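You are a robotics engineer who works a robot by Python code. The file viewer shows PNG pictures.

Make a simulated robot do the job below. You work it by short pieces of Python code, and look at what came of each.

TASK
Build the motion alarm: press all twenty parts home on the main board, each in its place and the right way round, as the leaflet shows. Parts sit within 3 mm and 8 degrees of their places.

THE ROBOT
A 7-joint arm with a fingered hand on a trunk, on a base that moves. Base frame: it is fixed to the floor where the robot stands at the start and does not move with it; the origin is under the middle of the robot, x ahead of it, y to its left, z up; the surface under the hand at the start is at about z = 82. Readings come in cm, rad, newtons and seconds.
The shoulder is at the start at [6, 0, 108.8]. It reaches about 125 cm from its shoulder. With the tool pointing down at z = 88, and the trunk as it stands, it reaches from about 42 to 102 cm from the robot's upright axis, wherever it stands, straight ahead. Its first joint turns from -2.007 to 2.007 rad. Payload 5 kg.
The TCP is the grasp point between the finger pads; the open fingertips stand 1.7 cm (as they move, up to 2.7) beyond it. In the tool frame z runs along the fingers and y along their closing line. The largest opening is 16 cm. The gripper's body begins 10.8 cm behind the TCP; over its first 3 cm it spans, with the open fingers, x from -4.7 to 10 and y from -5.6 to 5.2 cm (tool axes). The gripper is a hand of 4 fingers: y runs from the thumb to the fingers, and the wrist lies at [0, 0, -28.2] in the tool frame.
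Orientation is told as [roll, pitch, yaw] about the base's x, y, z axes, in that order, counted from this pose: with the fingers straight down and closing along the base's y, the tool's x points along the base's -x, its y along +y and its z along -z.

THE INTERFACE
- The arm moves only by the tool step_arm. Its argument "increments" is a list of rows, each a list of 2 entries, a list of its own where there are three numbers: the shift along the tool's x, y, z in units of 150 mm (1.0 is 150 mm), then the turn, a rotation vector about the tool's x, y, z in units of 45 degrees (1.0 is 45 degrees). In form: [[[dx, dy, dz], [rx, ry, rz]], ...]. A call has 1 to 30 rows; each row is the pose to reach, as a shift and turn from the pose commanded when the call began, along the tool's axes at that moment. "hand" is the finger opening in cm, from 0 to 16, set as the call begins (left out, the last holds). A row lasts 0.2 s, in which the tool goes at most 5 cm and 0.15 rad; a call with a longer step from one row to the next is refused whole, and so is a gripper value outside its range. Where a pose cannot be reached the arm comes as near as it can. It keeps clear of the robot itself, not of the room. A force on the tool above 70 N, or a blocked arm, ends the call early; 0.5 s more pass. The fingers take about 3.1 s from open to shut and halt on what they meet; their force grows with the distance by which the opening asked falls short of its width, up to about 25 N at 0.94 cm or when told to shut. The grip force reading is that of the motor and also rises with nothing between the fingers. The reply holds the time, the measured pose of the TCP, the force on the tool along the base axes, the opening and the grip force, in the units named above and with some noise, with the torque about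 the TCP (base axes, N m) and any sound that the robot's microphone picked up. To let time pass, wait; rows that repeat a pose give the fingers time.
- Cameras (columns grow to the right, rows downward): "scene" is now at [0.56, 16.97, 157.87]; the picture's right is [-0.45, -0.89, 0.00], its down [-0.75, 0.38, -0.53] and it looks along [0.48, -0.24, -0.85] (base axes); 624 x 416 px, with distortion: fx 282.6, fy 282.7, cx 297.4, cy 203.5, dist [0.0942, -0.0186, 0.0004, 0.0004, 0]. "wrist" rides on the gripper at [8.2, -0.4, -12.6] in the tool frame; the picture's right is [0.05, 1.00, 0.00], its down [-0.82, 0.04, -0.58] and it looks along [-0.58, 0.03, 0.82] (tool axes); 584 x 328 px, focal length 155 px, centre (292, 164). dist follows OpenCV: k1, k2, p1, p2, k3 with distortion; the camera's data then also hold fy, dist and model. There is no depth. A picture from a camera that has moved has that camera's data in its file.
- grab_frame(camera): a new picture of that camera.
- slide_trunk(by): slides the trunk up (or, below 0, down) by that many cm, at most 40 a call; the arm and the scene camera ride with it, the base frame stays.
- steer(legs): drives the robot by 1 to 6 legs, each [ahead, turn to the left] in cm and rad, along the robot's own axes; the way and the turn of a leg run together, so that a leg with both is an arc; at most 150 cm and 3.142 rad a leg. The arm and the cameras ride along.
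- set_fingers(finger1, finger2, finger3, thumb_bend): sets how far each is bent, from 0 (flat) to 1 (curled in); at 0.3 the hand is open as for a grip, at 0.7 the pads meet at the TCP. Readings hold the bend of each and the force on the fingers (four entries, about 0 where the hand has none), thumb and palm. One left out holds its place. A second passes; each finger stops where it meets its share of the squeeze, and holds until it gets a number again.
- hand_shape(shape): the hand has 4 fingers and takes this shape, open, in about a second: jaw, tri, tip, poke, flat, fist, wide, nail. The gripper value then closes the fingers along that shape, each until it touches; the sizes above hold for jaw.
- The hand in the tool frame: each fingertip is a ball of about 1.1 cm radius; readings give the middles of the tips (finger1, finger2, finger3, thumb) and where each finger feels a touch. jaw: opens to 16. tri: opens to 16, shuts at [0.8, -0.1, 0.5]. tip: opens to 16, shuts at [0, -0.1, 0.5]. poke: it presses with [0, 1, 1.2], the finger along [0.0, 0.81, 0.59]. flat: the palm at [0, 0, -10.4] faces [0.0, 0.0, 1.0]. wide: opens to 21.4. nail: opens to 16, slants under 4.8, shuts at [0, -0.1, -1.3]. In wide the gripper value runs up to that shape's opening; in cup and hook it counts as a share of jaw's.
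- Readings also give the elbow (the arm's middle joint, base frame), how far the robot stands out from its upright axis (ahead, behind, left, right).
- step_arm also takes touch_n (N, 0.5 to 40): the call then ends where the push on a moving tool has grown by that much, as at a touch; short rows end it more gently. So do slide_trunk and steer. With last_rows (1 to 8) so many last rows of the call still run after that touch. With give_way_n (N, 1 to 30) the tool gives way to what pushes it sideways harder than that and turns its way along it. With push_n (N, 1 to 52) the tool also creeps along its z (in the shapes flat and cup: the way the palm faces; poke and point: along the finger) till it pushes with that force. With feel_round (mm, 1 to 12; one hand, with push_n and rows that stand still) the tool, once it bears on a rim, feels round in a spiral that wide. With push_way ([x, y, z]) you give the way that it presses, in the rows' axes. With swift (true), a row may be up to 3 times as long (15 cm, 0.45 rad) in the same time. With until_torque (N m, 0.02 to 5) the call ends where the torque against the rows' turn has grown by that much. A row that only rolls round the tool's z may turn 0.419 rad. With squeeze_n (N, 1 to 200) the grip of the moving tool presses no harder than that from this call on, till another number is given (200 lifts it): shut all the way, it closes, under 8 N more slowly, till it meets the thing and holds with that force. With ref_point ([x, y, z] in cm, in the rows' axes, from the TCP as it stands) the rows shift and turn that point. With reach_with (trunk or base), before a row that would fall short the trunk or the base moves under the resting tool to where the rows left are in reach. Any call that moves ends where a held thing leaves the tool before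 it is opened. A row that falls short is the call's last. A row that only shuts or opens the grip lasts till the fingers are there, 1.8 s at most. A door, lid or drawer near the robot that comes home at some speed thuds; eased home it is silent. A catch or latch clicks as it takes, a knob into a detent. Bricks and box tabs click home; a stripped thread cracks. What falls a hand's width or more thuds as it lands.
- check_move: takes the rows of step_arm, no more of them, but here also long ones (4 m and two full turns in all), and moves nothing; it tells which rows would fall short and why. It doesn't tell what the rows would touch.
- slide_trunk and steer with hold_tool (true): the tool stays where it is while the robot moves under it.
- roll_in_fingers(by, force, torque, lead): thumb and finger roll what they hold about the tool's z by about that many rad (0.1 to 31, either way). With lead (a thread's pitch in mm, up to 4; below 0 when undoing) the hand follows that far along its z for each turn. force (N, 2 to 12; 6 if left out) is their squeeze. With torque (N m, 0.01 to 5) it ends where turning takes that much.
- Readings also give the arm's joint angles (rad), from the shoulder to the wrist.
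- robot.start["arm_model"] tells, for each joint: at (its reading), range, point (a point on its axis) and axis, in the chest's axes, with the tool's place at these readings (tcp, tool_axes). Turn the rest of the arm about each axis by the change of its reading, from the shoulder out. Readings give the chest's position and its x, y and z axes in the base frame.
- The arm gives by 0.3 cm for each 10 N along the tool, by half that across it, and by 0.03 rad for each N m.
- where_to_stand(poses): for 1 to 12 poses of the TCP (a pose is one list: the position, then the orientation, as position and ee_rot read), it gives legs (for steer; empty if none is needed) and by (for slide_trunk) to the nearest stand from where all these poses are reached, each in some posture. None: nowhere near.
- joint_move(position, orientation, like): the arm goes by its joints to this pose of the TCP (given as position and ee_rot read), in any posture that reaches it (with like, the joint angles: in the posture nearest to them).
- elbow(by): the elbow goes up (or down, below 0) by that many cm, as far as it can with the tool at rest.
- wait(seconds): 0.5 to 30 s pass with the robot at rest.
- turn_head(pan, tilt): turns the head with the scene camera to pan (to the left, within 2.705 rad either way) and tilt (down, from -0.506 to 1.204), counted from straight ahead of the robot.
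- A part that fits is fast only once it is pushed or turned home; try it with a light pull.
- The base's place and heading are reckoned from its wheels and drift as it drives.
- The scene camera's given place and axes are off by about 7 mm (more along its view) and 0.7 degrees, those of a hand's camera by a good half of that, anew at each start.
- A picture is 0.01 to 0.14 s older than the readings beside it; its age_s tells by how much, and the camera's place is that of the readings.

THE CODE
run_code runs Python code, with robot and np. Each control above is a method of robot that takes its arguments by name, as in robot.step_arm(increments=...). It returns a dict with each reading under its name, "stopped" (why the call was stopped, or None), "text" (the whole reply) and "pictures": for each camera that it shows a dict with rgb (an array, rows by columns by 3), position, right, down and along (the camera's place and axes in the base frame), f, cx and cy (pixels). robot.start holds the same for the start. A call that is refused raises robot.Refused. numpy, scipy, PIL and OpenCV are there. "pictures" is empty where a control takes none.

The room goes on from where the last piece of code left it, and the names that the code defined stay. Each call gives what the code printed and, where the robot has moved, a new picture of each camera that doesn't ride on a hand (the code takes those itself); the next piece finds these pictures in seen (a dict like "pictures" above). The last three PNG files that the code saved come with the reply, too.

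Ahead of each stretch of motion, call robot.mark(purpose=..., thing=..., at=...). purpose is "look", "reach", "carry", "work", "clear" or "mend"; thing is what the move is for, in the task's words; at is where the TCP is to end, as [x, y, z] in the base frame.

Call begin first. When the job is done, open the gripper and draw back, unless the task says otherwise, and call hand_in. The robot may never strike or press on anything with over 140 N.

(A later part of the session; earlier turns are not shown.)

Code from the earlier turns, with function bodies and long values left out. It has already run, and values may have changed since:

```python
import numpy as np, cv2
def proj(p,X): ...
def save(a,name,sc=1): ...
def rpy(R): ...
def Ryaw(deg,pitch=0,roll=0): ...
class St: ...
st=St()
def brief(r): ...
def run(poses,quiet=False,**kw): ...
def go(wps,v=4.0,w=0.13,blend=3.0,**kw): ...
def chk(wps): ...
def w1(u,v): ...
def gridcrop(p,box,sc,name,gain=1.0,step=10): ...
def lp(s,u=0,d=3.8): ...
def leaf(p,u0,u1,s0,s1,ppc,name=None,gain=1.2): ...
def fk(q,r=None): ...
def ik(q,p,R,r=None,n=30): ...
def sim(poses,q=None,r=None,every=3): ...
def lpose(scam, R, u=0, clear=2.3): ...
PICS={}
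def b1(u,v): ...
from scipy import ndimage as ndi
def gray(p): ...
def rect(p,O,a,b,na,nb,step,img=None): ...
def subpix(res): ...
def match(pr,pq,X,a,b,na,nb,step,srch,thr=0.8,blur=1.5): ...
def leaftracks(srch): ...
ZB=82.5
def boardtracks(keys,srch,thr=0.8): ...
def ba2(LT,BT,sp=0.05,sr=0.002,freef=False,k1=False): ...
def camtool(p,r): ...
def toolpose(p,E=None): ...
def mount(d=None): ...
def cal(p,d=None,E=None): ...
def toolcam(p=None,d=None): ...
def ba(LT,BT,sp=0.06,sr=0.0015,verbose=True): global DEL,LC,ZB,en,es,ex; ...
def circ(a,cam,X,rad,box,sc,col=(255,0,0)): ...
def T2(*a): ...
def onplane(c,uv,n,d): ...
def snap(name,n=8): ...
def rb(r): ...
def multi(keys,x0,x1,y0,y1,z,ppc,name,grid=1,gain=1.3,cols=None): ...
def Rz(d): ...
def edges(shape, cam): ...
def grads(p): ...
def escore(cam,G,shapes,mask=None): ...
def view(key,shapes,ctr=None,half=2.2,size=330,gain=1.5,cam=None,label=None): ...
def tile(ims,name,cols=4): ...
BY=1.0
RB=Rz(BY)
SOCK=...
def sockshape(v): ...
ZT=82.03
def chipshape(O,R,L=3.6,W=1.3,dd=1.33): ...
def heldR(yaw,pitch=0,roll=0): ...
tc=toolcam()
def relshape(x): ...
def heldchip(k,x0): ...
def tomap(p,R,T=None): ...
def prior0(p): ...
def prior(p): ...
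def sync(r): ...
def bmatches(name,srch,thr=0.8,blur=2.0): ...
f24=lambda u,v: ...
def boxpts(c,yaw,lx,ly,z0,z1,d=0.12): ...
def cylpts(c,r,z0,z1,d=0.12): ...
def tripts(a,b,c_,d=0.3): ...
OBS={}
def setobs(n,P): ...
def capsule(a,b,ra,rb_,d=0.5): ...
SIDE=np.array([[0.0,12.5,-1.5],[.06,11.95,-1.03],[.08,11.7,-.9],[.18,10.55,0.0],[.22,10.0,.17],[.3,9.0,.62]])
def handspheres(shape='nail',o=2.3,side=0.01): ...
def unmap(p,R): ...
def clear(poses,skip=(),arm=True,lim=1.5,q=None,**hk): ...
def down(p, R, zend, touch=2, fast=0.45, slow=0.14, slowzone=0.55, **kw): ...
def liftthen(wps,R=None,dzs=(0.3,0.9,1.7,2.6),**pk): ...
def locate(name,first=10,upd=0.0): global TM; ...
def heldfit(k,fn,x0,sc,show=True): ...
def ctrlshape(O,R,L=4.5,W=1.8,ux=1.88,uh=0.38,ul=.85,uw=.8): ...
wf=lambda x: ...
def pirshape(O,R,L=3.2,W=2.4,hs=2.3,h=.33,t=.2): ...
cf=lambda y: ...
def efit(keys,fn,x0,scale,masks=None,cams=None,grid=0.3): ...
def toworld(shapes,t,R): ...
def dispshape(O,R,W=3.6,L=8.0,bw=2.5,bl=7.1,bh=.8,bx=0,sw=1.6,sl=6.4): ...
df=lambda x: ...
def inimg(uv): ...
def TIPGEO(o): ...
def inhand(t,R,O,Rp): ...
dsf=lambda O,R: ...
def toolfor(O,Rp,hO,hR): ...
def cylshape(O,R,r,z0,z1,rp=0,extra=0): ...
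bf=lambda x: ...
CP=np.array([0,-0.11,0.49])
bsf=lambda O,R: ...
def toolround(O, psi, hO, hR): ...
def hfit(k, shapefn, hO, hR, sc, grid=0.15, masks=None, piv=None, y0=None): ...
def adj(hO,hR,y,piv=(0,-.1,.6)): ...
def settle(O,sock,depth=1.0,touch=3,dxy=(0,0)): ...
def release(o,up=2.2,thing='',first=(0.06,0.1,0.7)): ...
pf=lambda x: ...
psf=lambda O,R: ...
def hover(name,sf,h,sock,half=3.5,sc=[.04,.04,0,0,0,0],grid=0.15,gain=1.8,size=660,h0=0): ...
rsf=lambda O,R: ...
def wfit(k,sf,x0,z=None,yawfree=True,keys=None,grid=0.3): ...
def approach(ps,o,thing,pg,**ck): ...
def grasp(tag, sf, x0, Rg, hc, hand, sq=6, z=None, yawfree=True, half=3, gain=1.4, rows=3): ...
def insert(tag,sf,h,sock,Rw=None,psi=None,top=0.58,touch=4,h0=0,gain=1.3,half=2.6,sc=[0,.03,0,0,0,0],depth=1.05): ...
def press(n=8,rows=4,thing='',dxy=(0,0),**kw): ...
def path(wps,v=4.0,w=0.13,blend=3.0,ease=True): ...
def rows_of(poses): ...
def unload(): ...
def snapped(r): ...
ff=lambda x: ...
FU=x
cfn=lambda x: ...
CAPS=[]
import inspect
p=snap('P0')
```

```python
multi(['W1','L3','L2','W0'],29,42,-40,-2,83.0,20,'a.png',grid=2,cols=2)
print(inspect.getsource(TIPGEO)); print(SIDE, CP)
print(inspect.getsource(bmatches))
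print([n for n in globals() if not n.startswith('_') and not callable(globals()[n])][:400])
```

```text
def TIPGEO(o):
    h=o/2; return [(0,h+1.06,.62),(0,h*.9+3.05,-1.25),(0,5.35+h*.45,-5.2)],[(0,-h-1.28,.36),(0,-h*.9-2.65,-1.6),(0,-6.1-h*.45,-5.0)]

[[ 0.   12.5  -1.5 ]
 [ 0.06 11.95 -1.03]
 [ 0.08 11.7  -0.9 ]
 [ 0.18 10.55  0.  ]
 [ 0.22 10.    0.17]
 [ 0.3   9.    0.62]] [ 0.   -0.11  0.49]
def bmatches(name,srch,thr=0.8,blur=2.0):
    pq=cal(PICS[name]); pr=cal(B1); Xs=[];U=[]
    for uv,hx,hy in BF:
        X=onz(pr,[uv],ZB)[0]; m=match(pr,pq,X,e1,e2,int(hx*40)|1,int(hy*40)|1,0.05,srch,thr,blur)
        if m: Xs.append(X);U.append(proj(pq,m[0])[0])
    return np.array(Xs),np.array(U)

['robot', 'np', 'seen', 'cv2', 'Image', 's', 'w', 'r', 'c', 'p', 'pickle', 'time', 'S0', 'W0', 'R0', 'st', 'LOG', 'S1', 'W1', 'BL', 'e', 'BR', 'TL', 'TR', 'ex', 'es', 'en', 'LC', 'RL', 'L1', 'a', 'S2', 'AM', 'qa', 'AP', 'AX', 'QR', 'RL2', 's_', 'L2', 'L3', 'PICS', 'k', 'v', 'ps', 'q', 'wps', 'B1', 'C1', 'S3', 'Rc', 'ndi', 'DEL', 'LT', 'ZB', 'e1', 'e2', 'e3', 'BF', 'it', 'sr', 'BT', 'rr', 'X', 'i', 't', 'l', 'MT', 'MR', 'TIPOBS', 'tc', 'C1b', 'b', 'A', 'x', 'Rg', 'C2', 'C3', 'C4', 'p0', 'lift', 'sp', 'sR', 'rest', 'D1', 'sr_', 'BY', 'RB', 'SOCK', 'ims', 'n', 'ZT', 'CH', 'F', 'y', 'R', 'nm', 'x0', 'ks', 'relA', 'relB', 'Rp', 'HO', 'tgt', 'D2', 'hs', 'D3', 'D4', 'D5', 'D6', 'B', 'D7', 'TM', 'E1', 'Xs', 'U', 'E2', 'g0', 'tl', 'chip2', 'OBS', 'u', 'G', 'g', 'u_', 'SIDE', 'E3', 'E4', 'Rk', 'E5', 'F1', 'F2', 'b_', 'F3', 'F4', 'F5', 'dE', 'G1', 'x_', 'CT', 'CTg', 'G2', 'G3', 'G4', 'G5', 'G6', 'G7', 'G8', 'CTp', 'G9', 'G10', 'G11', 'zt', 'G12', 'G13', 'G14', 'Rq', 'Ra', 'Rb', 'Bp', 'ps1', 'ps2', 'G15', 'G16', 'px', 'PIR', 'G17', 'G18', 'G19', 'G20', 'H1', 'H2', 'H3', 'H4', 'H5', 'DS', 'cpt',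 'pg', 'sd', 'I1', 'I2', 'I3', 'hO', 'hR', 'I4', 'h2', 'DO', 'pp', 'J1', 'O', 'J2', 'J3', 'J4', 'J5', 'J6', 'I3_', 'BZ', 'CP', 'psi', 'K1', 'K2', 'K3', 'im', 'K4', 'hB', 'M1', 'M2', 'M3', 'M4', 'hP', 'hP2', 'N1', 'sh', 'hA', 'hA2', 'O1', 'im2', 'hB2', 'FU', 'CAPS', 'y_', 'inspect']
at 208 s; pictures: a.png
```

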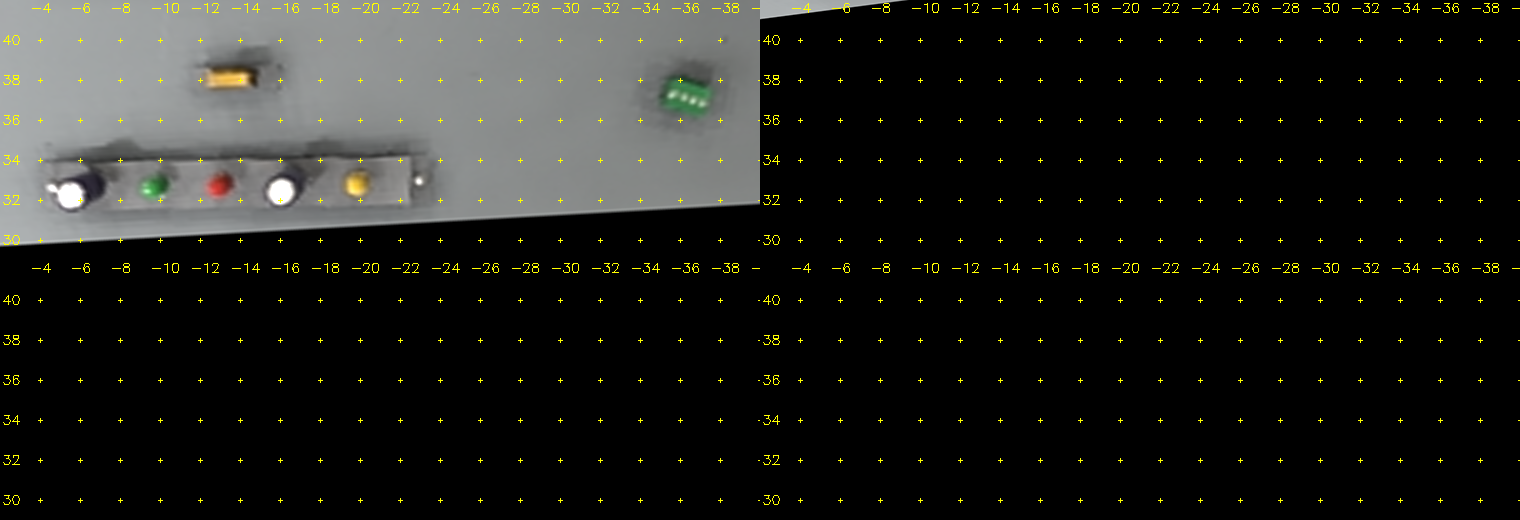

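```python
def seenin(X,minz=0):
    out=[]
    for k,p in PICS.items():
        try: c=cal(p)
        except: continue
        Z=(np.array(X)-c['position'])@c['along']
        if Z<=0: continue
        u=proj(c,np.array(X,float))[0]
        if 10<u[0]<574 and 6<u[1]<322: out.append((round(float(Z),1),k,np.round(u)))
    return sorted(out,key=lambda a:a[0])
print(FU,CAPS)
L_=seenin([38.09,-13.63,83.5]); print([(a,b) for a,b,c in L_])
ks=[b for a,b,c in L_][:12]
tile([view(k,[('box',np.array([FU[0],FU[1],83.13]),Rz(90),1.84,.58,0,1.0)],half=3,size=380) for k in ks],'a.png',4)
```

```text
[ 38.08680716 -13.63037405  89.85225713   1.84000452   0.58083192
  83.13023982  84.12541925] [array([32.68919741, -6.51652433,  0.64172878, 82.85017494, 85.39860975]), array([ 32.83196558, -16.47241752,   0.59089425,  82.87119381,
        85.41676054])]
[(19.1, 'C4'), (19.3, 'C3'), (20.8, 'B1'), (20.8, 'C2'), (25.2, 'C1'), (27.9, 'N7'), (28.0, 'N6'), (28.3, 'M7'), (28.5, 'M6'), (28.8, 'N5'), (29.4, 'N4'), (29.8, 'M5'), (31.3, 'H3'), (31.4, 'H5'), (31.5, 'N2'), (31.6, 'N3'), (31.8, 'H2'), (32.1, 'H4'), (32.6, 'K6'), (32.9, 'H1'), (33.3, 'K5'), (34.2, 'K4'), (34.2, 'N1'), (34.4, 'F3'), (34.5, 'F5'), (34.8, 'F2'), (35.2, 'F4'), (35.7, 'E4'), (35.9, 'E5'), (36.0, 'W1'), (36.2, 'F1'), (37.1, 'D4'), (37.2, 'D3'), (37.4, 'D6'), (37.5, 'D2'), (38.1, 'D5'), (38.1, 'E3'), (39.2, 'M2'), (39.2, 'M3'), (40.5, 'D7'), (40.5, 'M4'), (41.0, 'D1'), (41.5, 'M1'), (57.5, 'E2'), (60.4, 'E1')]
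at 208 s; pictures: a.png
```

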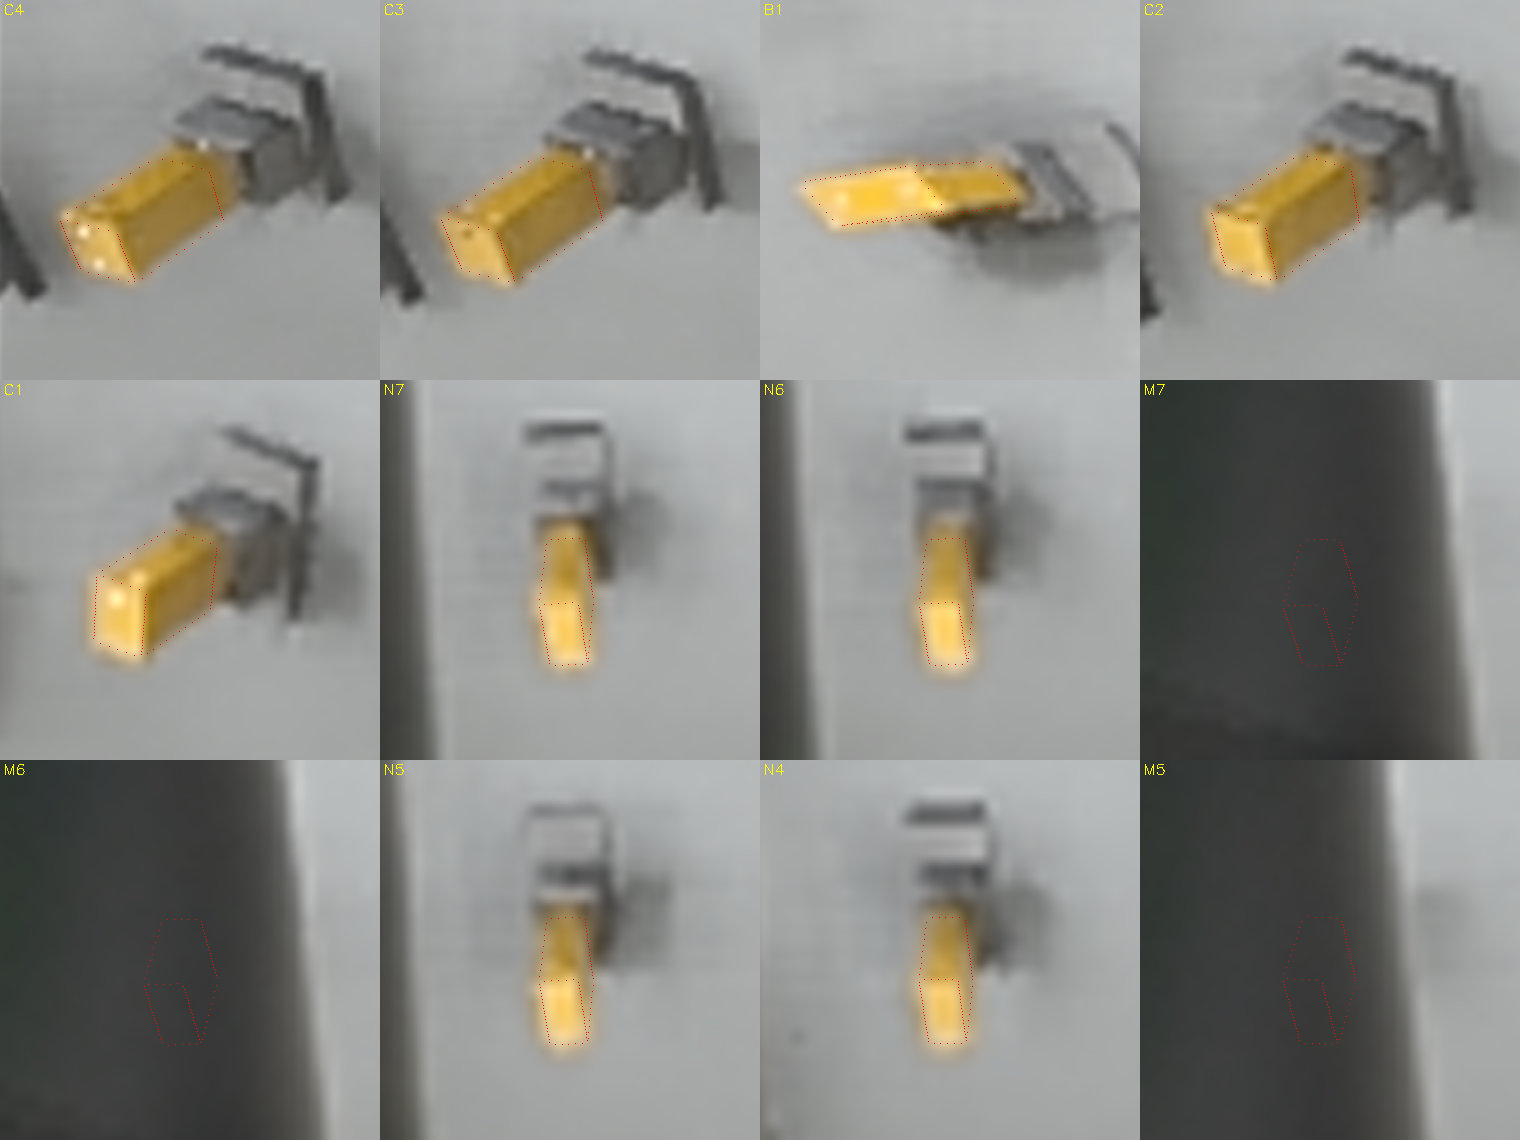

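```python
ROW4={'ledR':(35.55,25.8),'ledY':(35.6,23.0),'ledG':(35.65,20.25)}
ims=[]
for n,ks in (('ledR',['D1','D7','P0','E1']),('ledY',['P0','E1','B1']),('ledG',['B1','P0','E1'])):
    x,s=efit(ks,lambda x:[('cyl',np.array([x[0],x[1],ZB]),RB,x[2],0,x[3])],[*ROW4[n],0.66,0.55],[.05,.05,.03,.04]); print(n,np.round(x,3),round(s,3))
    SOCK[n]=['cyl',x[0],x[1],x[2],0,x[3],ks]
    ims+=[view(k,sockshape(SOCK[n]),half=1.6,size=260) for k in (ks+['O4'])[:4]]
def stemshape(x,y,b=1.2,hb=0.35,r=0.25,ht=1.1): 
    O=np.array([x,y,ZB]); return [('box',O,RB,b,b,0,hb),('cyl',O,RB,r,hb,ht)]
for n,c,ks in (('arm',(35.75,16.7),['B1','E1','K4','K5']),('test',(35.8,13.5),['B1','D1','E1','N4']),('stop',(35.9,10.35),['B1','C1','P0','D1']),('delay',(35.95,6.25),['B1','C1','P0','N4'])):
    x,s=efit(ks,lambda x:stemshape(*x),[*c,1.2,.35,.25,1.1],[.05,.05,.04,.04,.03,.06]); print(n,np.round(x,3),round(s,3))
    ims+=[view(k,stemshape(*x),half=1.6,size=260) for k in ks]
tile(ims[:12],'a.png',4); tile(ims[12:],'b.png',4)
```

```text
ledR [35.601 25.851  0.663  0.48 ] 0.234
ledY [35.66  23.084  0.685  0.566] 0.178
ledG [35.697 20.318  0.667  0.525] 0.217
arm [35.788 16.66   1.2    0.322  0.267  0.963] 0.267
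test [35.834 13.47   1.194  0.325  0.269  0.965] 0.253
stop [35.909 10.277  1.223  0.346  0.251  1.066] 0.224
delay [35.977  6.261  1.2    0.334  0.254  1.061] 0.21
at 208 s; pictures: a.png, b.png
```

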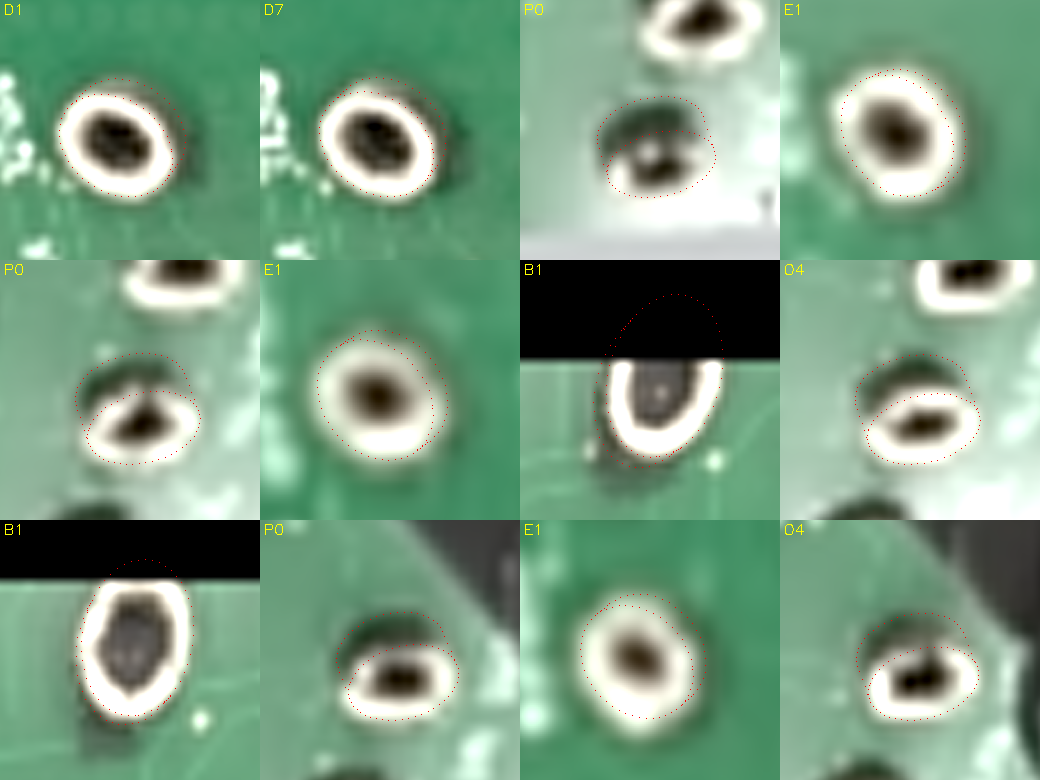

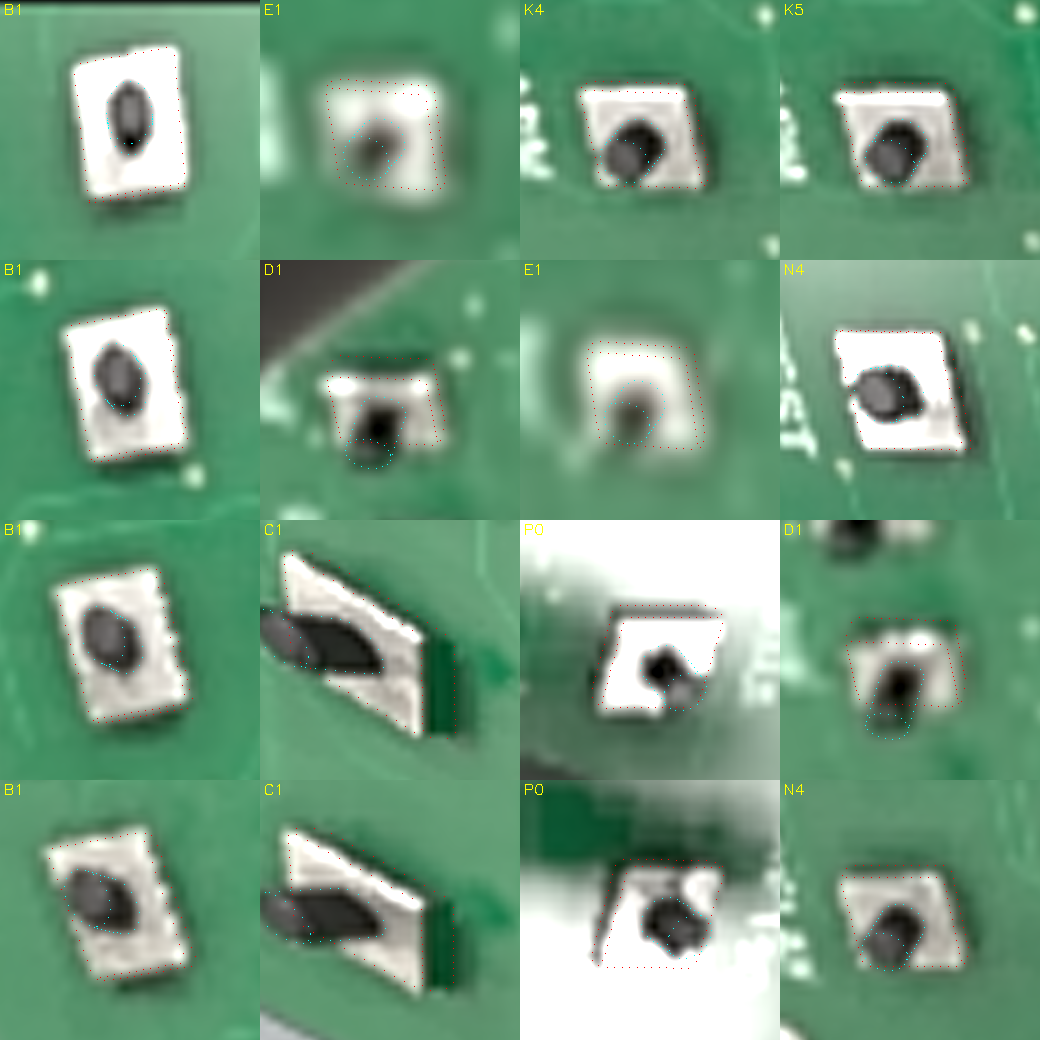

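```python
for n in('ledR','ledY','ledG'): SOCK[n][3]=0.67; SOCK[n][5]=0.55; setobs('s_'+n,cylpts(SOCK[n][1:3],0.67,ZB,ZB+.56))
for n,c in(('arm',(35.788,16.66)),('test',(35.84,13.47)),('stop',(35.905,10.277)),('delay',(35.975,6.261))):
    SOCK[n]=['cyl',c[0],c[1],0.26,0,1.03,[]]; setobs('s_'+n,np.r_[boxpts(c,BY,1.2,1.2,ZB,ZB+.34),cylpts(c,.26,ZB+.34,ZB+1.05)])
setobs('strip',boxpts((32.8,-13.2),1,2.5,18.5,ZT,82.87))
setobs('holder',np.r_[boxpts(FU[:2],0,1.1,2.4,ZT,82.87),boxpts(FU[:2],0,2.2,5,ZT,82.3)])
setobs('fuse',boxpts(FU[:2],0,.58,1.84,82.85,84.13))
for i,c in enumerate(CAPS): setobs('cap%d'%i,cylpts(c[:2],.68,82.85,85.4))
LEDS={'G':(32.74,-9.85),'R':(32.78,-13.17),'Y':(32.89,-19.82)}
for n,c in LEDS.items(): setobs('led'+n,cylpts(c,.5,82.85,84.35))
setobs('blue',cylpts((28.3,27.8),.8,ZT,83.3))
Rg=Ryaw(90,0,3); pg=np.r_[FU[:2],83.8]-Rg@CP; print(pg)
ps=path([(np.r_[40.5,3.0,89.2],Rg),(np.r_[38.3,-9,88.6],Rg),(pg+[0,0,2.6],Rg)],blend=4)
q=clear(ps,shape='tip',o=2.2)
clear([(pg,Rg)],shape='tip',o=2.2,q=q); clear([(pg,Rg)],shape='tip',o=0.58,side=.26,q=q)
pp=np.r_[SOCK['fuse'][1:3],ZB+0.58+0.95]-Rg@CP
clear([(pp,Rg)],shape='tip',o=0.58,side=.26)
print(robot.check_move(increments=rows_of([ps[-1],(pg,Rg),(np.r_[CAPS[0][:2],85.2],Rg),(np.r_[CAPS[1][:2],85.2],Rg),(np.r_[LEDS['G'],84.0],Rg),(np.r_[37.7,-36,84],Rg)]))['text'])
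```

```text
[ 38.00260253 -13.63037405  84.29508543]
clear(8): [('th-rel1', 1.08, 0), ('th-rel2', 1.21, 0)] q [ 0.4   0.91  0.08  2.32 -1.96  0.09 -1.53]
clear(1): [('f2-ledR', 0.46, 0), ('th-table', 0.56, 0), ('f2-table', 0.68, 0), ('th-holder', 0.69, 0), ('th-fuse', 0.77, 0), ('f2-holder', 0.82, 0), ('f2-strip', 0.84, 0), ('f2-fuse', 0.91, 0), ('f2-cap1', 1.28, 0)] q [ 0.48  0.98  0.16  2.29 -2.    0.17 -1.52]
clear(1): [('th-fuse', -0.04, 0), ('f2-fuse', 0.1, 0), ('th-holder', 0.12, 0), ('f2-holder', 0.19, 0), ('th-table', 0.6, 0), ('f2-table', 0.64, 0), ('f2-ledR', 0.9, 0), ('f1-table', 1.22, 0), ('f3-table', 1.22, 0), ('f2-strip', 1.38, 0)] q [ 0.48  0.98  0.16  2.29 -2.    0.17 -1.52]
clear(1): [('th-s_fuse', 0.24, 0), ('f2-s_fuse', 0.31, 0), ('th-board', 0.37, 0), ('f2-board', 0.4, 0), ('th-chip2', 0.63, 0), ('th-s_chip2', 0.7, 0), ('f2-s_arm', 0.82, 0), ('th-buz', 0.99, 0), ('th-bbase', 1.48, 0)] q [-0.3   0.94  0.11  2.24 -1.45  0.07 -1.33]
every row is in reach
fingertips at the last pose, as now bent (base frame): [[26.7, -39.2, 85.1], [35.6, -36.2, 83.7], [26.6, -33.2, 85.1], [39.8, -36.2, 83.7]]
at 208 s; pictures: scene
```

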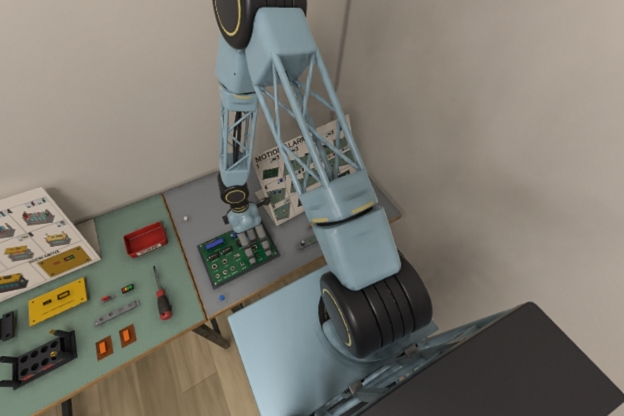

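```python
def fushape(O,R): return [('box',O,R,1.84,0.58,0,1.28)]
robot.mark(purpose='reach',thing='fuse',at=list(map(float,pg)))
r=run(ps)
p=snap('P1'); locate('P1')
x,s,sh=wfit('P1',fushape,[FU[0],FU[1],90],82.85); print(x,s)
save(cv2.resize(p['rgb'],None,fx=2,fy=2,interpolation=cv2.INTER_CUBIC),'a.png')
tile([view('P1',sh,size=500,half=2.5)],'b.png')
```

```text
t 210.2 pos [38.15, -13.9, 87.03] rot° [ 3.3  0.1 90. ] F [0.5, -0.5, 0.5] w 1.83 gf 0.1 stop None
  >> joints allow a turn about the tool's z of: [5.061, -2.269]
P1 n 12 res 0.12 E [-0.11  0.13  0.02] [ 0.0004 -0.0004 -0.0015] tcp [ 38.16 -13.75  86.94] [3.270e+00 8.000e-02 8.997e+01]
[ 38.10379137 -13.55571489  92.65554464] 0.11142701410051307
at 210 s; pictures: scene, a.png, b.png
```

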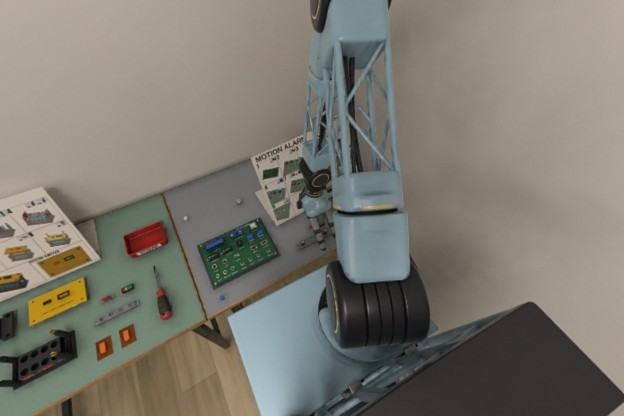

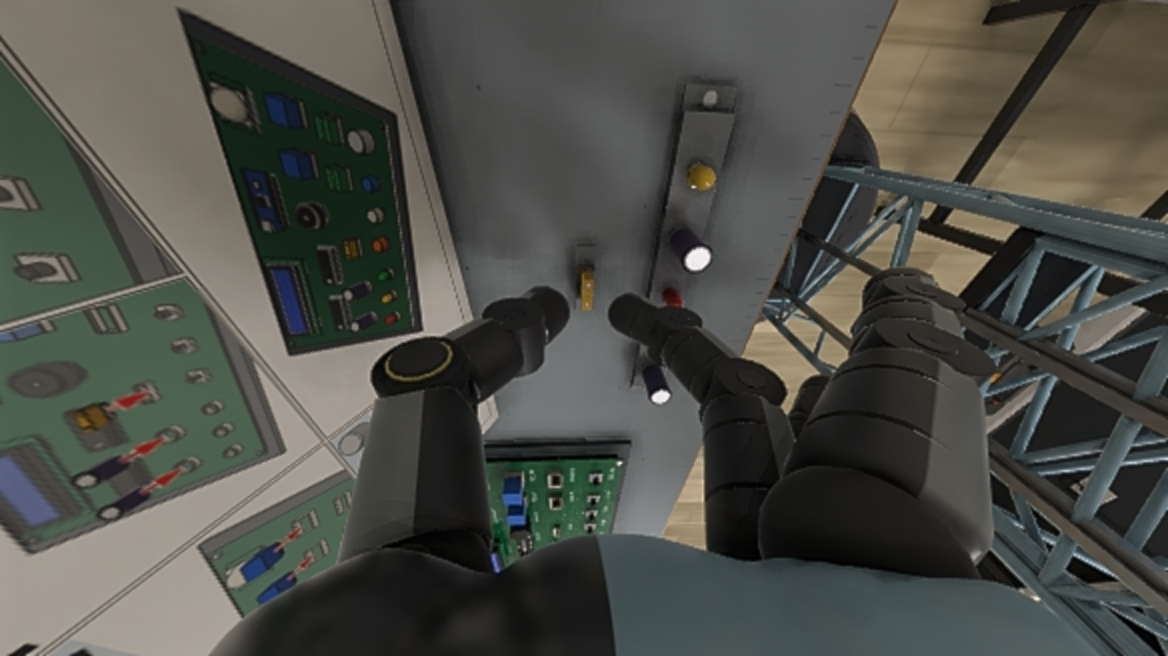

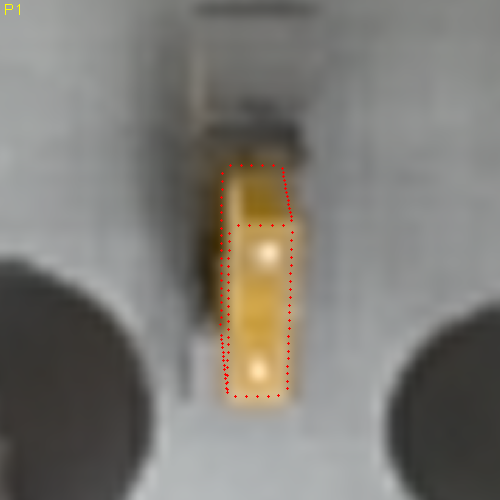

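```python
p=PICS['P1']
def zoom(p,box,sc,gain=1.6,rot=0):
    a=cv2.resize(p['rgb'][box[1]:box[3],box[0]:box[2]].astype(np.float32)*gain,None,fx=sc,fy=sc,interpolation=cv2.INTER_CUBIC)
    return np.ascontiguousarray(np.rot90((255*np.clip(a/255,0,1)**.8).astype(np.uint8),rot))
save(zoom(p,(0,130,150,280),6,1.2,-1),'a.png')
save(zoom(p,(85,0,215,180),6,2.0,-1),'b.png')
save(zoom(p,(305,35,385,210),6,1.7,-1),'c.png')
```

```text
at 210 s; pictures: a.png, b.png, c.png
```

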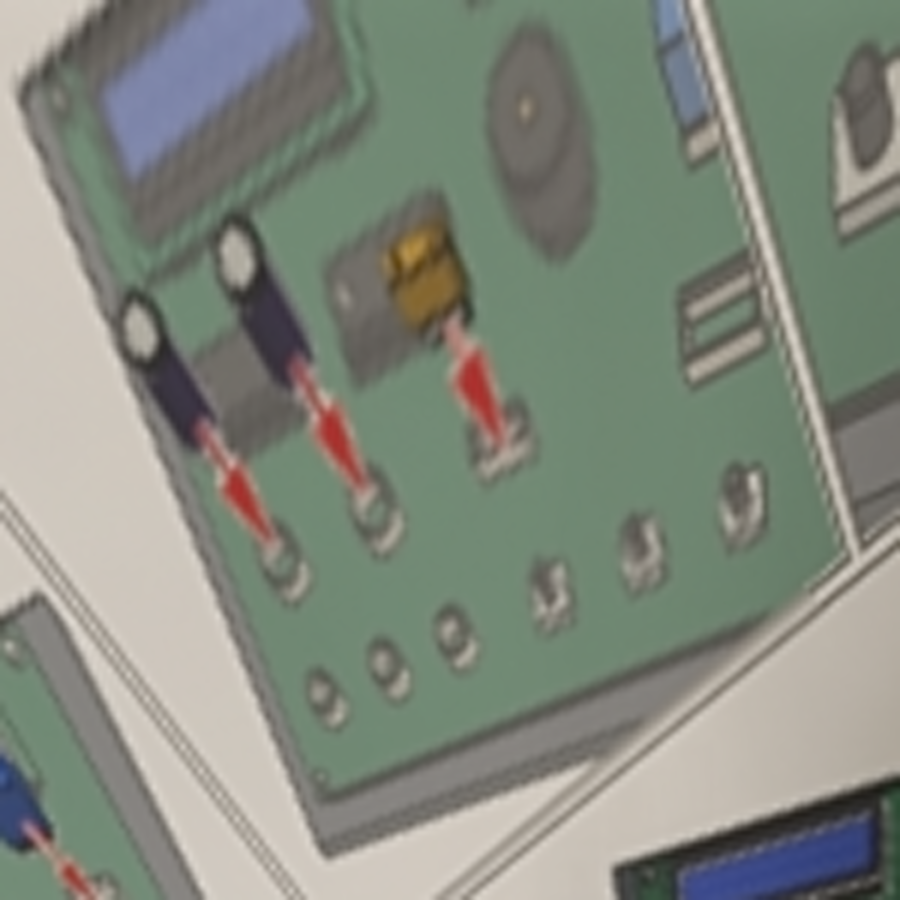

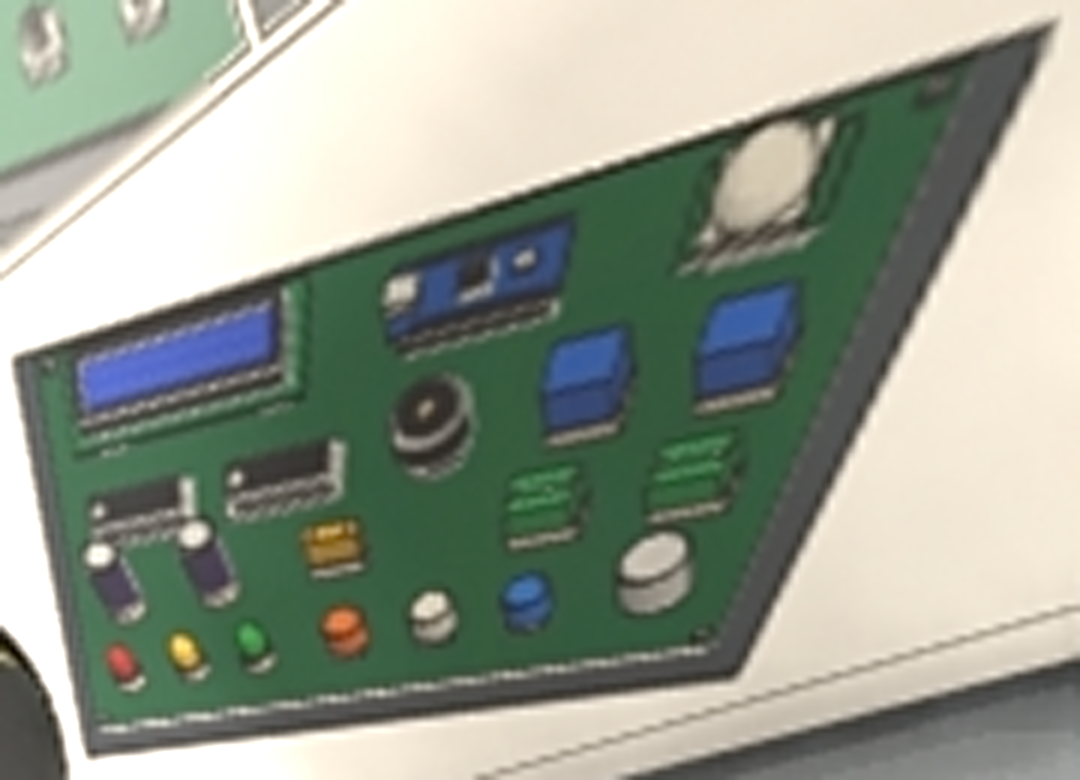

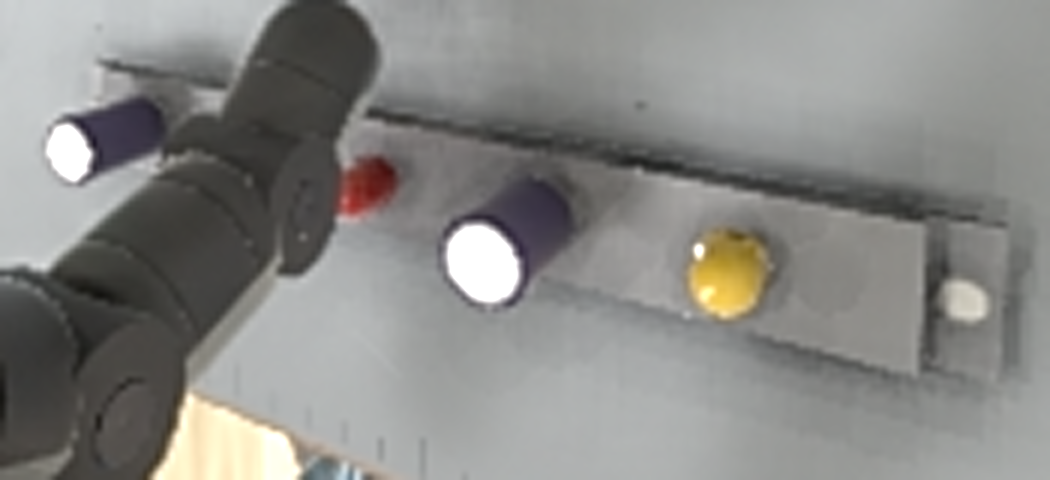

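```python
Rg=Ryaw(91,0,3)
hF,ims,r=grasp('P',fushape,[38.10,-13.57,91.3],Rg,0.93,0,sq=6,z=82.85,half=2.5)
print(r['text'][-600:])
tile(ims,'a.png')
```

```text
t 211.4 pos [37.92, -13.73, 84.24] rot° [ 2.9  0.  90.8] F [0.0, -0.3, -0.1] w 1.83 gf 0.0 stop None
  >> joints allow a turn about the tool's z of: [5.061, -2.269]
   err [0.12 0.09 0.03] 0.13
t 212.5 pos [38.06, -13.63, 84.24] rot° [ 2.8  0.1 91. ] F [0.2, 0.0, 0.0] w 0.01 gf 6.2 stop None
  >> mean force: [0.47, -0.1, 0.24]
  >> touch: [-, [-0.02, 0.38, 0.46], -, [0.08, -0.3, 0.6]]
  >> joints allow a turn about the tool's z of: [5.061, -2.269]
   tips [0.06, 1.22, 0.72] [0.08, -1.3, 0.56] ff [0.1, 1.8, 0.0, 0.0, 2.5, 0.1] T [-0.03, -0.02, 0.02]
   part [ 38.07 -13.73  94.07] in hand [0.03 0.05 1.43] 0.177
0.0, 2.5, 0.1]
fingertips: [[3.01, 12.42, -1.56], [0.06, 1.22, 0.72], [-2.99, 12.46, -1.53], [0.08, -1.3, 0.56]]
touch: [-, [-0.02, 0.38, 0.46], -, [0.08, -0.3, 0.6]]
joint angles: [0.52, 0.984, 0.202, 2.29, -1.958, 0.204, -1.597]
elbow: [37.53, -21.23, 158.33]
joints allow a turn about the tool's z of: [5.061, -2.269]
trunk travel left (down, up): [-69.5, 29.5]
robot x, y, heading: [-7.01, -0.05, -0.009]
stands out: [55.0, 31.0, 35.0, 35.0]
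chest position: [-6.94, 0.04, 133.92]
chest axes: [[1.0, -0.0059, -0.0001], [0.0059, 1.0, 0.0001], [0.0001, -0.0001, 1.0]]
head pan, tilt: [-0.471, 1.007]
at 212 s; pictures: scene, a.png
```

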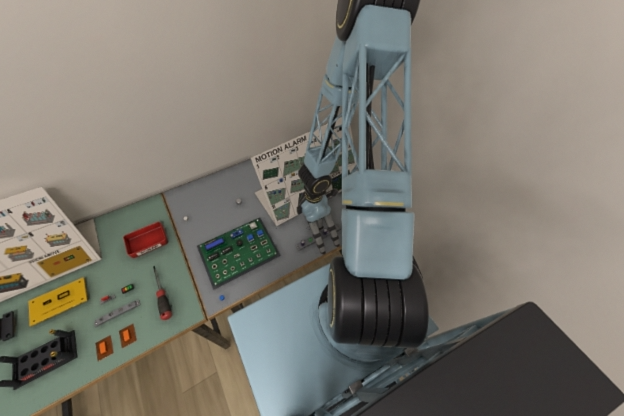

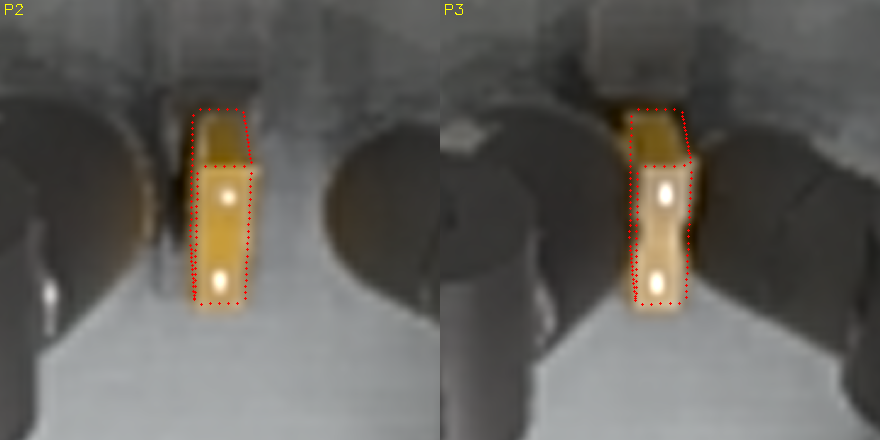

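```python
setobs('fuse',None)
hF=inhand(st.p,st.R,np.r_[38.08,-13.72,82.85],Rz(92.5))
pp,Rp=toolfor(np.r_[SOCK['fuse'][1:3],ZB+0.58+0.55+0.9],Rz(91),*hF)
ps=liftthen([(np.r_[38.5,-7,88.3],st.R),(np.r_[39.4,13.5,88.5],Rp),(pp,Rp)],dzs=(0.25,0.7,1.4,2.4),v=4,blend=3)
clear(ps,shape='tip',o=.58,side=.26)
robot.mark(purpose='carry',thing='fuse',at=list(map(float,pp-[0,0,1.5])))
r=run(ps); rb(r)
h2,B,im=hover('P4',fushape,hF,'fuse',sc=[.04,.04,0,0,0,1.0],h0=0.55,gain=1.4,half=2.6); tile([im],'a.png')
```

```text
clear(14): [('f2-holder', 0.24, 0), ('th-holder', 0.42, 0), ('th-table', 0.83, 0), ('f2-table', 0.86, 0), ('th-buz', 1.16, 12), ('f2-ledR', 1.21, 0), ('f2-s_fuse', 1.39, 13), ('f1-table', 1.42, 0), ('f3-table', 1.42, 0)] q [ 0.05  0.99  0.47  2.26 -1.57  0.38 -1.32]
t 215.9 pos [39.32, 17.46, 87.14] rot° [ 3.2 -0.3 89.7] F [0.9, -0.9, -0.9] w 0.02 gf 5.8 stop None
  >> touch: [-, [-0.06, 0.37, 0.43], -, [-0.01, -0.19, 0.47]]
  >> joints allow a turn about the tool's z of: [6.283, -1.571]
   tips [-0.03, 1.08, 0.64] [0.01, -1.28, 0.33] ff [0.0, 5.7, 0.0, 0.0, 5.9, 0.0] T [-0.04, -0.01, 0.02]
P4 n 11 res 0.2 E [-0.02  0.07  0.08] [-0.0012  0.0007 -0.002 ] tcp [39.46 17.55 87.18] [ 3.14 -0.25 89.75]
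P4 held corr [-0.21  0.01  0.    0.    0.    0.17] 0.113
   foot [39.33 17.75 85.21] [ 0.3 -0.2 91. ] err [-0.26  0.41] over board 1.6
at 216 s; pictures: scene, a.png
```

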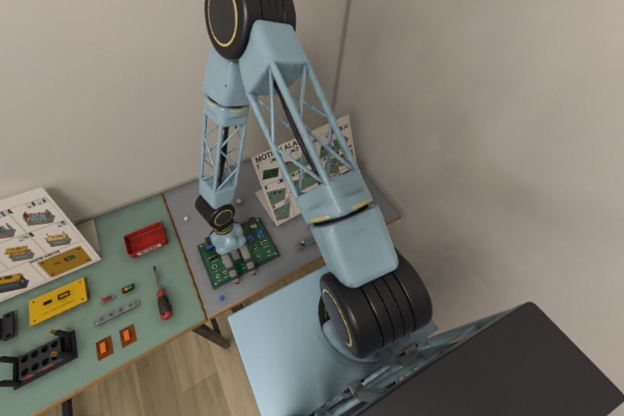

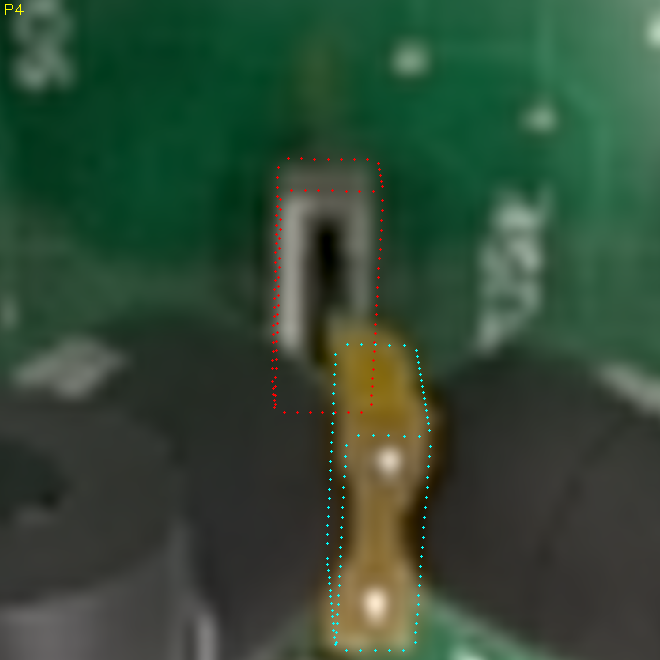

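```python
def hview(k,sh,ctr=(0,0,1.0),half=1.7,size=520,gain=2.0): return view(k,sh,ctr=np.array(ctr,float),half=half,size=size,gain=gain,cam=tc)
def blobs(k,box,thr=0.8):
    g=PICS[k]['rgb'][box[1]:box[3],box[0]:box[2]].astype(float)[...,2]; g=cv2.resize(g,None,fx=8,fy=8,interpolation=cv2.INTER_CUBIC)
    m=ndi.maximum_filter(g,25)==g; o=sorted(zip(g[m],*np.nonzero(m)),reverse=True)[:4]
    return [(round(a),round((u+.5)/8-.5+box[0],2),round((v+.5)/8-.5+box[1],2)) for a,v,u in o]
uv=proj(tc,np.array([0,0,0.2]))[0]; print(uv)
box=(int(uv[0])-3,int(uv[1])-9,int(uv[0])+4,int(uv[1])+10)
for k in('P3','P4'): print(blobs(k,box))
h3=hfit('P4',fushape,*adj(*hF,[0,0,-.12,0,0,0]),[.05,.04,0,1.5,2,1.0],grid=0.075)
h4=hfit('P4',fushape,*adj(*hF,[0,0,-.12,0,0,0]),[.05,.04,.05,0,0,1.0],grid=0.075)
tile([hview('P3',fushape(*hF)),hview('P4',[]),hview('P4',fushape(*hF)),hview('P4',fushape(*h3)),hview('P4',fushape(*h4)),hview('P3',[])],'a.png',3)
```

```text
[294.47648768 158.27822875]
[(209, np.float64(296.06), np.float64(153.69)), (200, np.float64(295.06), np.float64(163.56)), (96, np.float64(297.31), np.float64(158.94)), (93, np.float64(290.69), np.float64(167.31))]
[(138, np.float64(294.94), np.float64(164.19)), (121, np.float64(295.94), np.float64(154.06)), (65, np.float64(297.31), np.float64(167.31)), (61, np.float64(293.81), np.float64(167.31))]
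P4 held corr [-0.13 -0.    0.   -1.75  0.86 -0.06] 0.114
P4 held corr [-0.13 -0.   -0.01  0.    0.    0.08] 0.112
at 216 s; pictures: a.png
```

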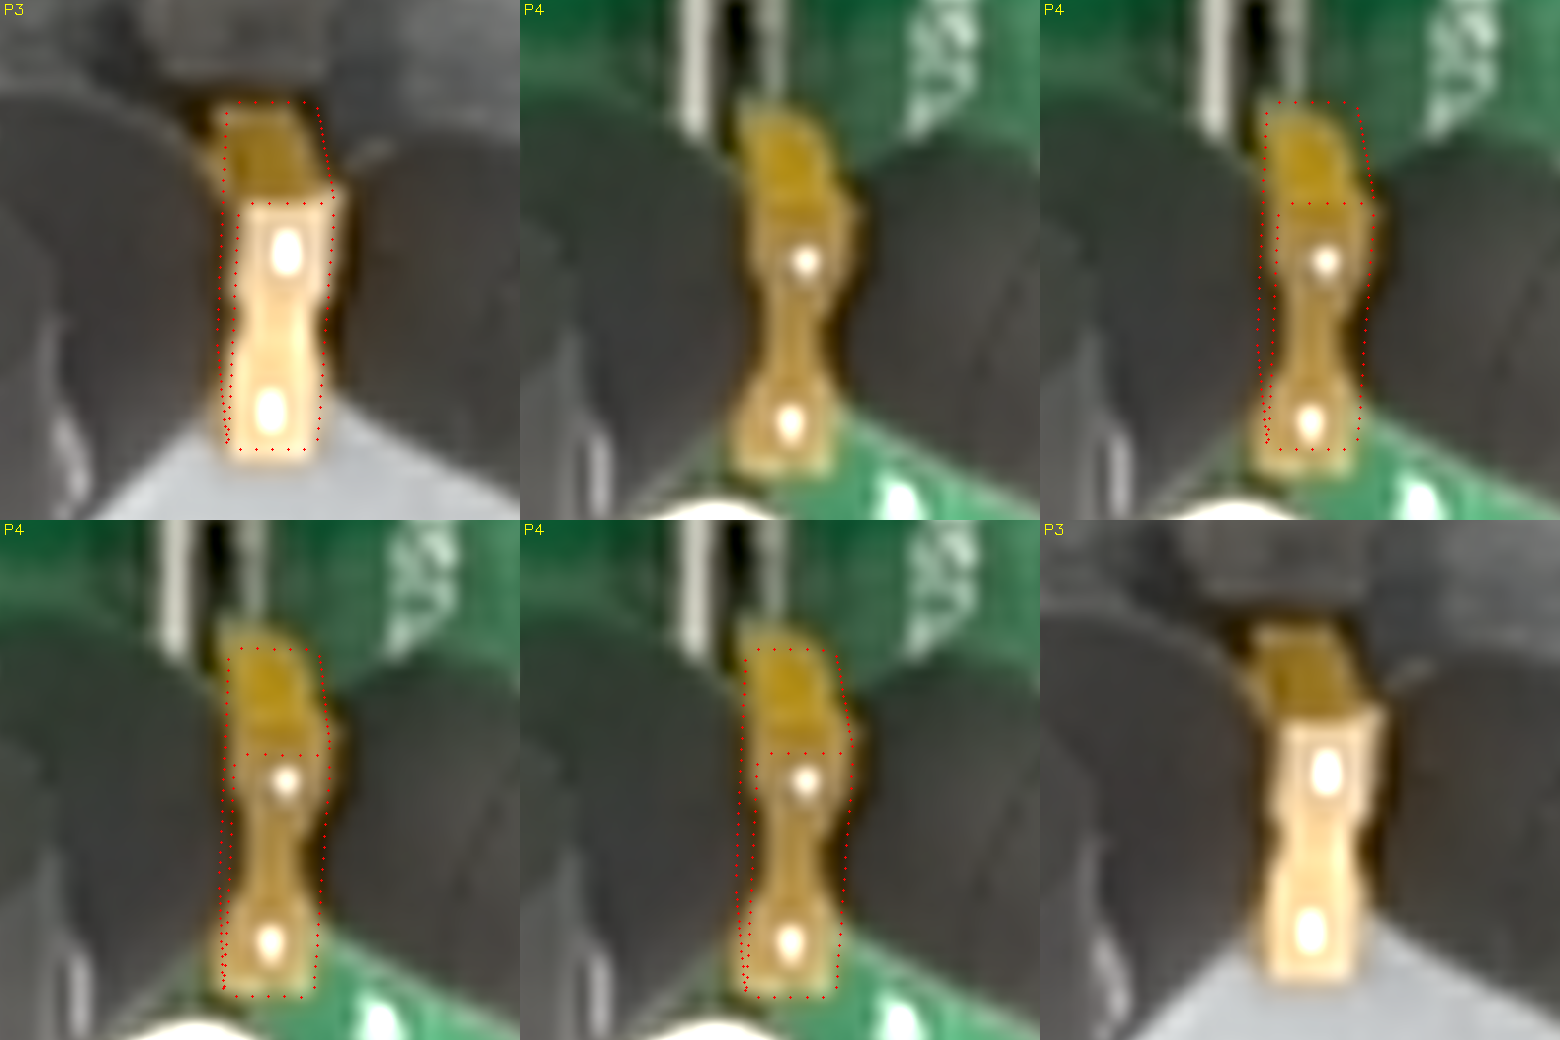

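```python
hF2=adj(*hF,[0,0,-.09,4.4,0,.3],piv=(0,.05,.15))
tile([hview('P4',fushape(*hF2))],'b.png')
pp,Rp=toolfor(np.r_[SOCK['fuse'][1:3],ZB+0.58],Rz(91),*hF2); print(pp,np.degrees(rpy(Rp)))
clear([(pp,Rp)],shape='tip',o=.3,side=.26)
robot.mark(purpose='carry',thing='fuse',at=list(map(float,pp)))
r,B,ims=insert('P',fushape,hF2,'fuse',Rw=Rz(91),h0=0.55,touch=4,gain=1.6,sc=[0,.02,0,0,0,0],depth=1.05)
tile(ims,'a.png')
```

```text
[39.69748687 17.35611677 85.52095189] [ 7.26020539e+00 -7.39535652e-02  8.98712000e+01]
clear(1): [('f2-s_fuse', 0.08, 0), ('th-s_fuse', 0.12, 0), ('th-board', 0.15, 0), ('f2-board', 0.37, 0), ('th-chip2', 0.44, 0), ('th-s_chip2', 0.54, 0), ('th-buz', 0.84, 0), ('f2-s_arm', 1.1, 0), ('th-bbase', 1.27, 0), ('f2-bbase', 1.48, 0)] q [ 0.07  1.05  0.49  2.19 -1.36  0.4  -1.56]
P5 n 9 res 0.22 E [-0.05  0.11  0.01] [-0.0002  0.0008 -0.003 ] tcp [39.69 17.32 86.25] [ 7.09  0.34 89.59]
P5 held corr [ 0.   -0.02  0.    0.    0.    0.  ] 0.095
   foot [39.61 17.29 84.37] [-0.2  0.4 90.7] err [ 0.02 -0.05] over board 0.76
t 218.9 pos [39.69, 17.4, 86.03] rot° [ 6.9  0.3 89.8] F [-0.1, -0.1, 0.0] w 0.04 gf 6.0 stop stopped in row 6: the force on the tool changed by as much as was asked; the commanded pose now lies on the row's line, as far along as the tool got
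  >> touch: [-, [0.06, 0.33, 0.36], -, [0.02, -0.2, 0.47]]
  >> joints allow a turn about the tool's z of: [6.283, -1.396]
  >> stopped in row 6: the force on the tool changed by as much as was asked; the commanded pose now lies on the row's line, as far along as the tool got
   tips [-0.03, 1.08, 0.64] [-0.09, -1.25, 0.48] ff [0.0, 6.6, 0.1, 0.0, 6.7, 0.1] T [-0.01, 0.02, -0.01]
P6 n 8 res 0.27 E [-0.1   0.02 -0.03] [ 0.0005  0.0009 -0.0032] tcp [39.68 17.4  85.92] [ 7.04  0.33 89.7 ]
P6 held corr [0. 0. 0. 0. 0. 0.] 0.094
   foot [39.58 17.37 84.04] [-0.2  0.4 90.8] err [-0.01  0.03] over board 0.43
at 219 s; pictures: scene, b.png, a.png
```

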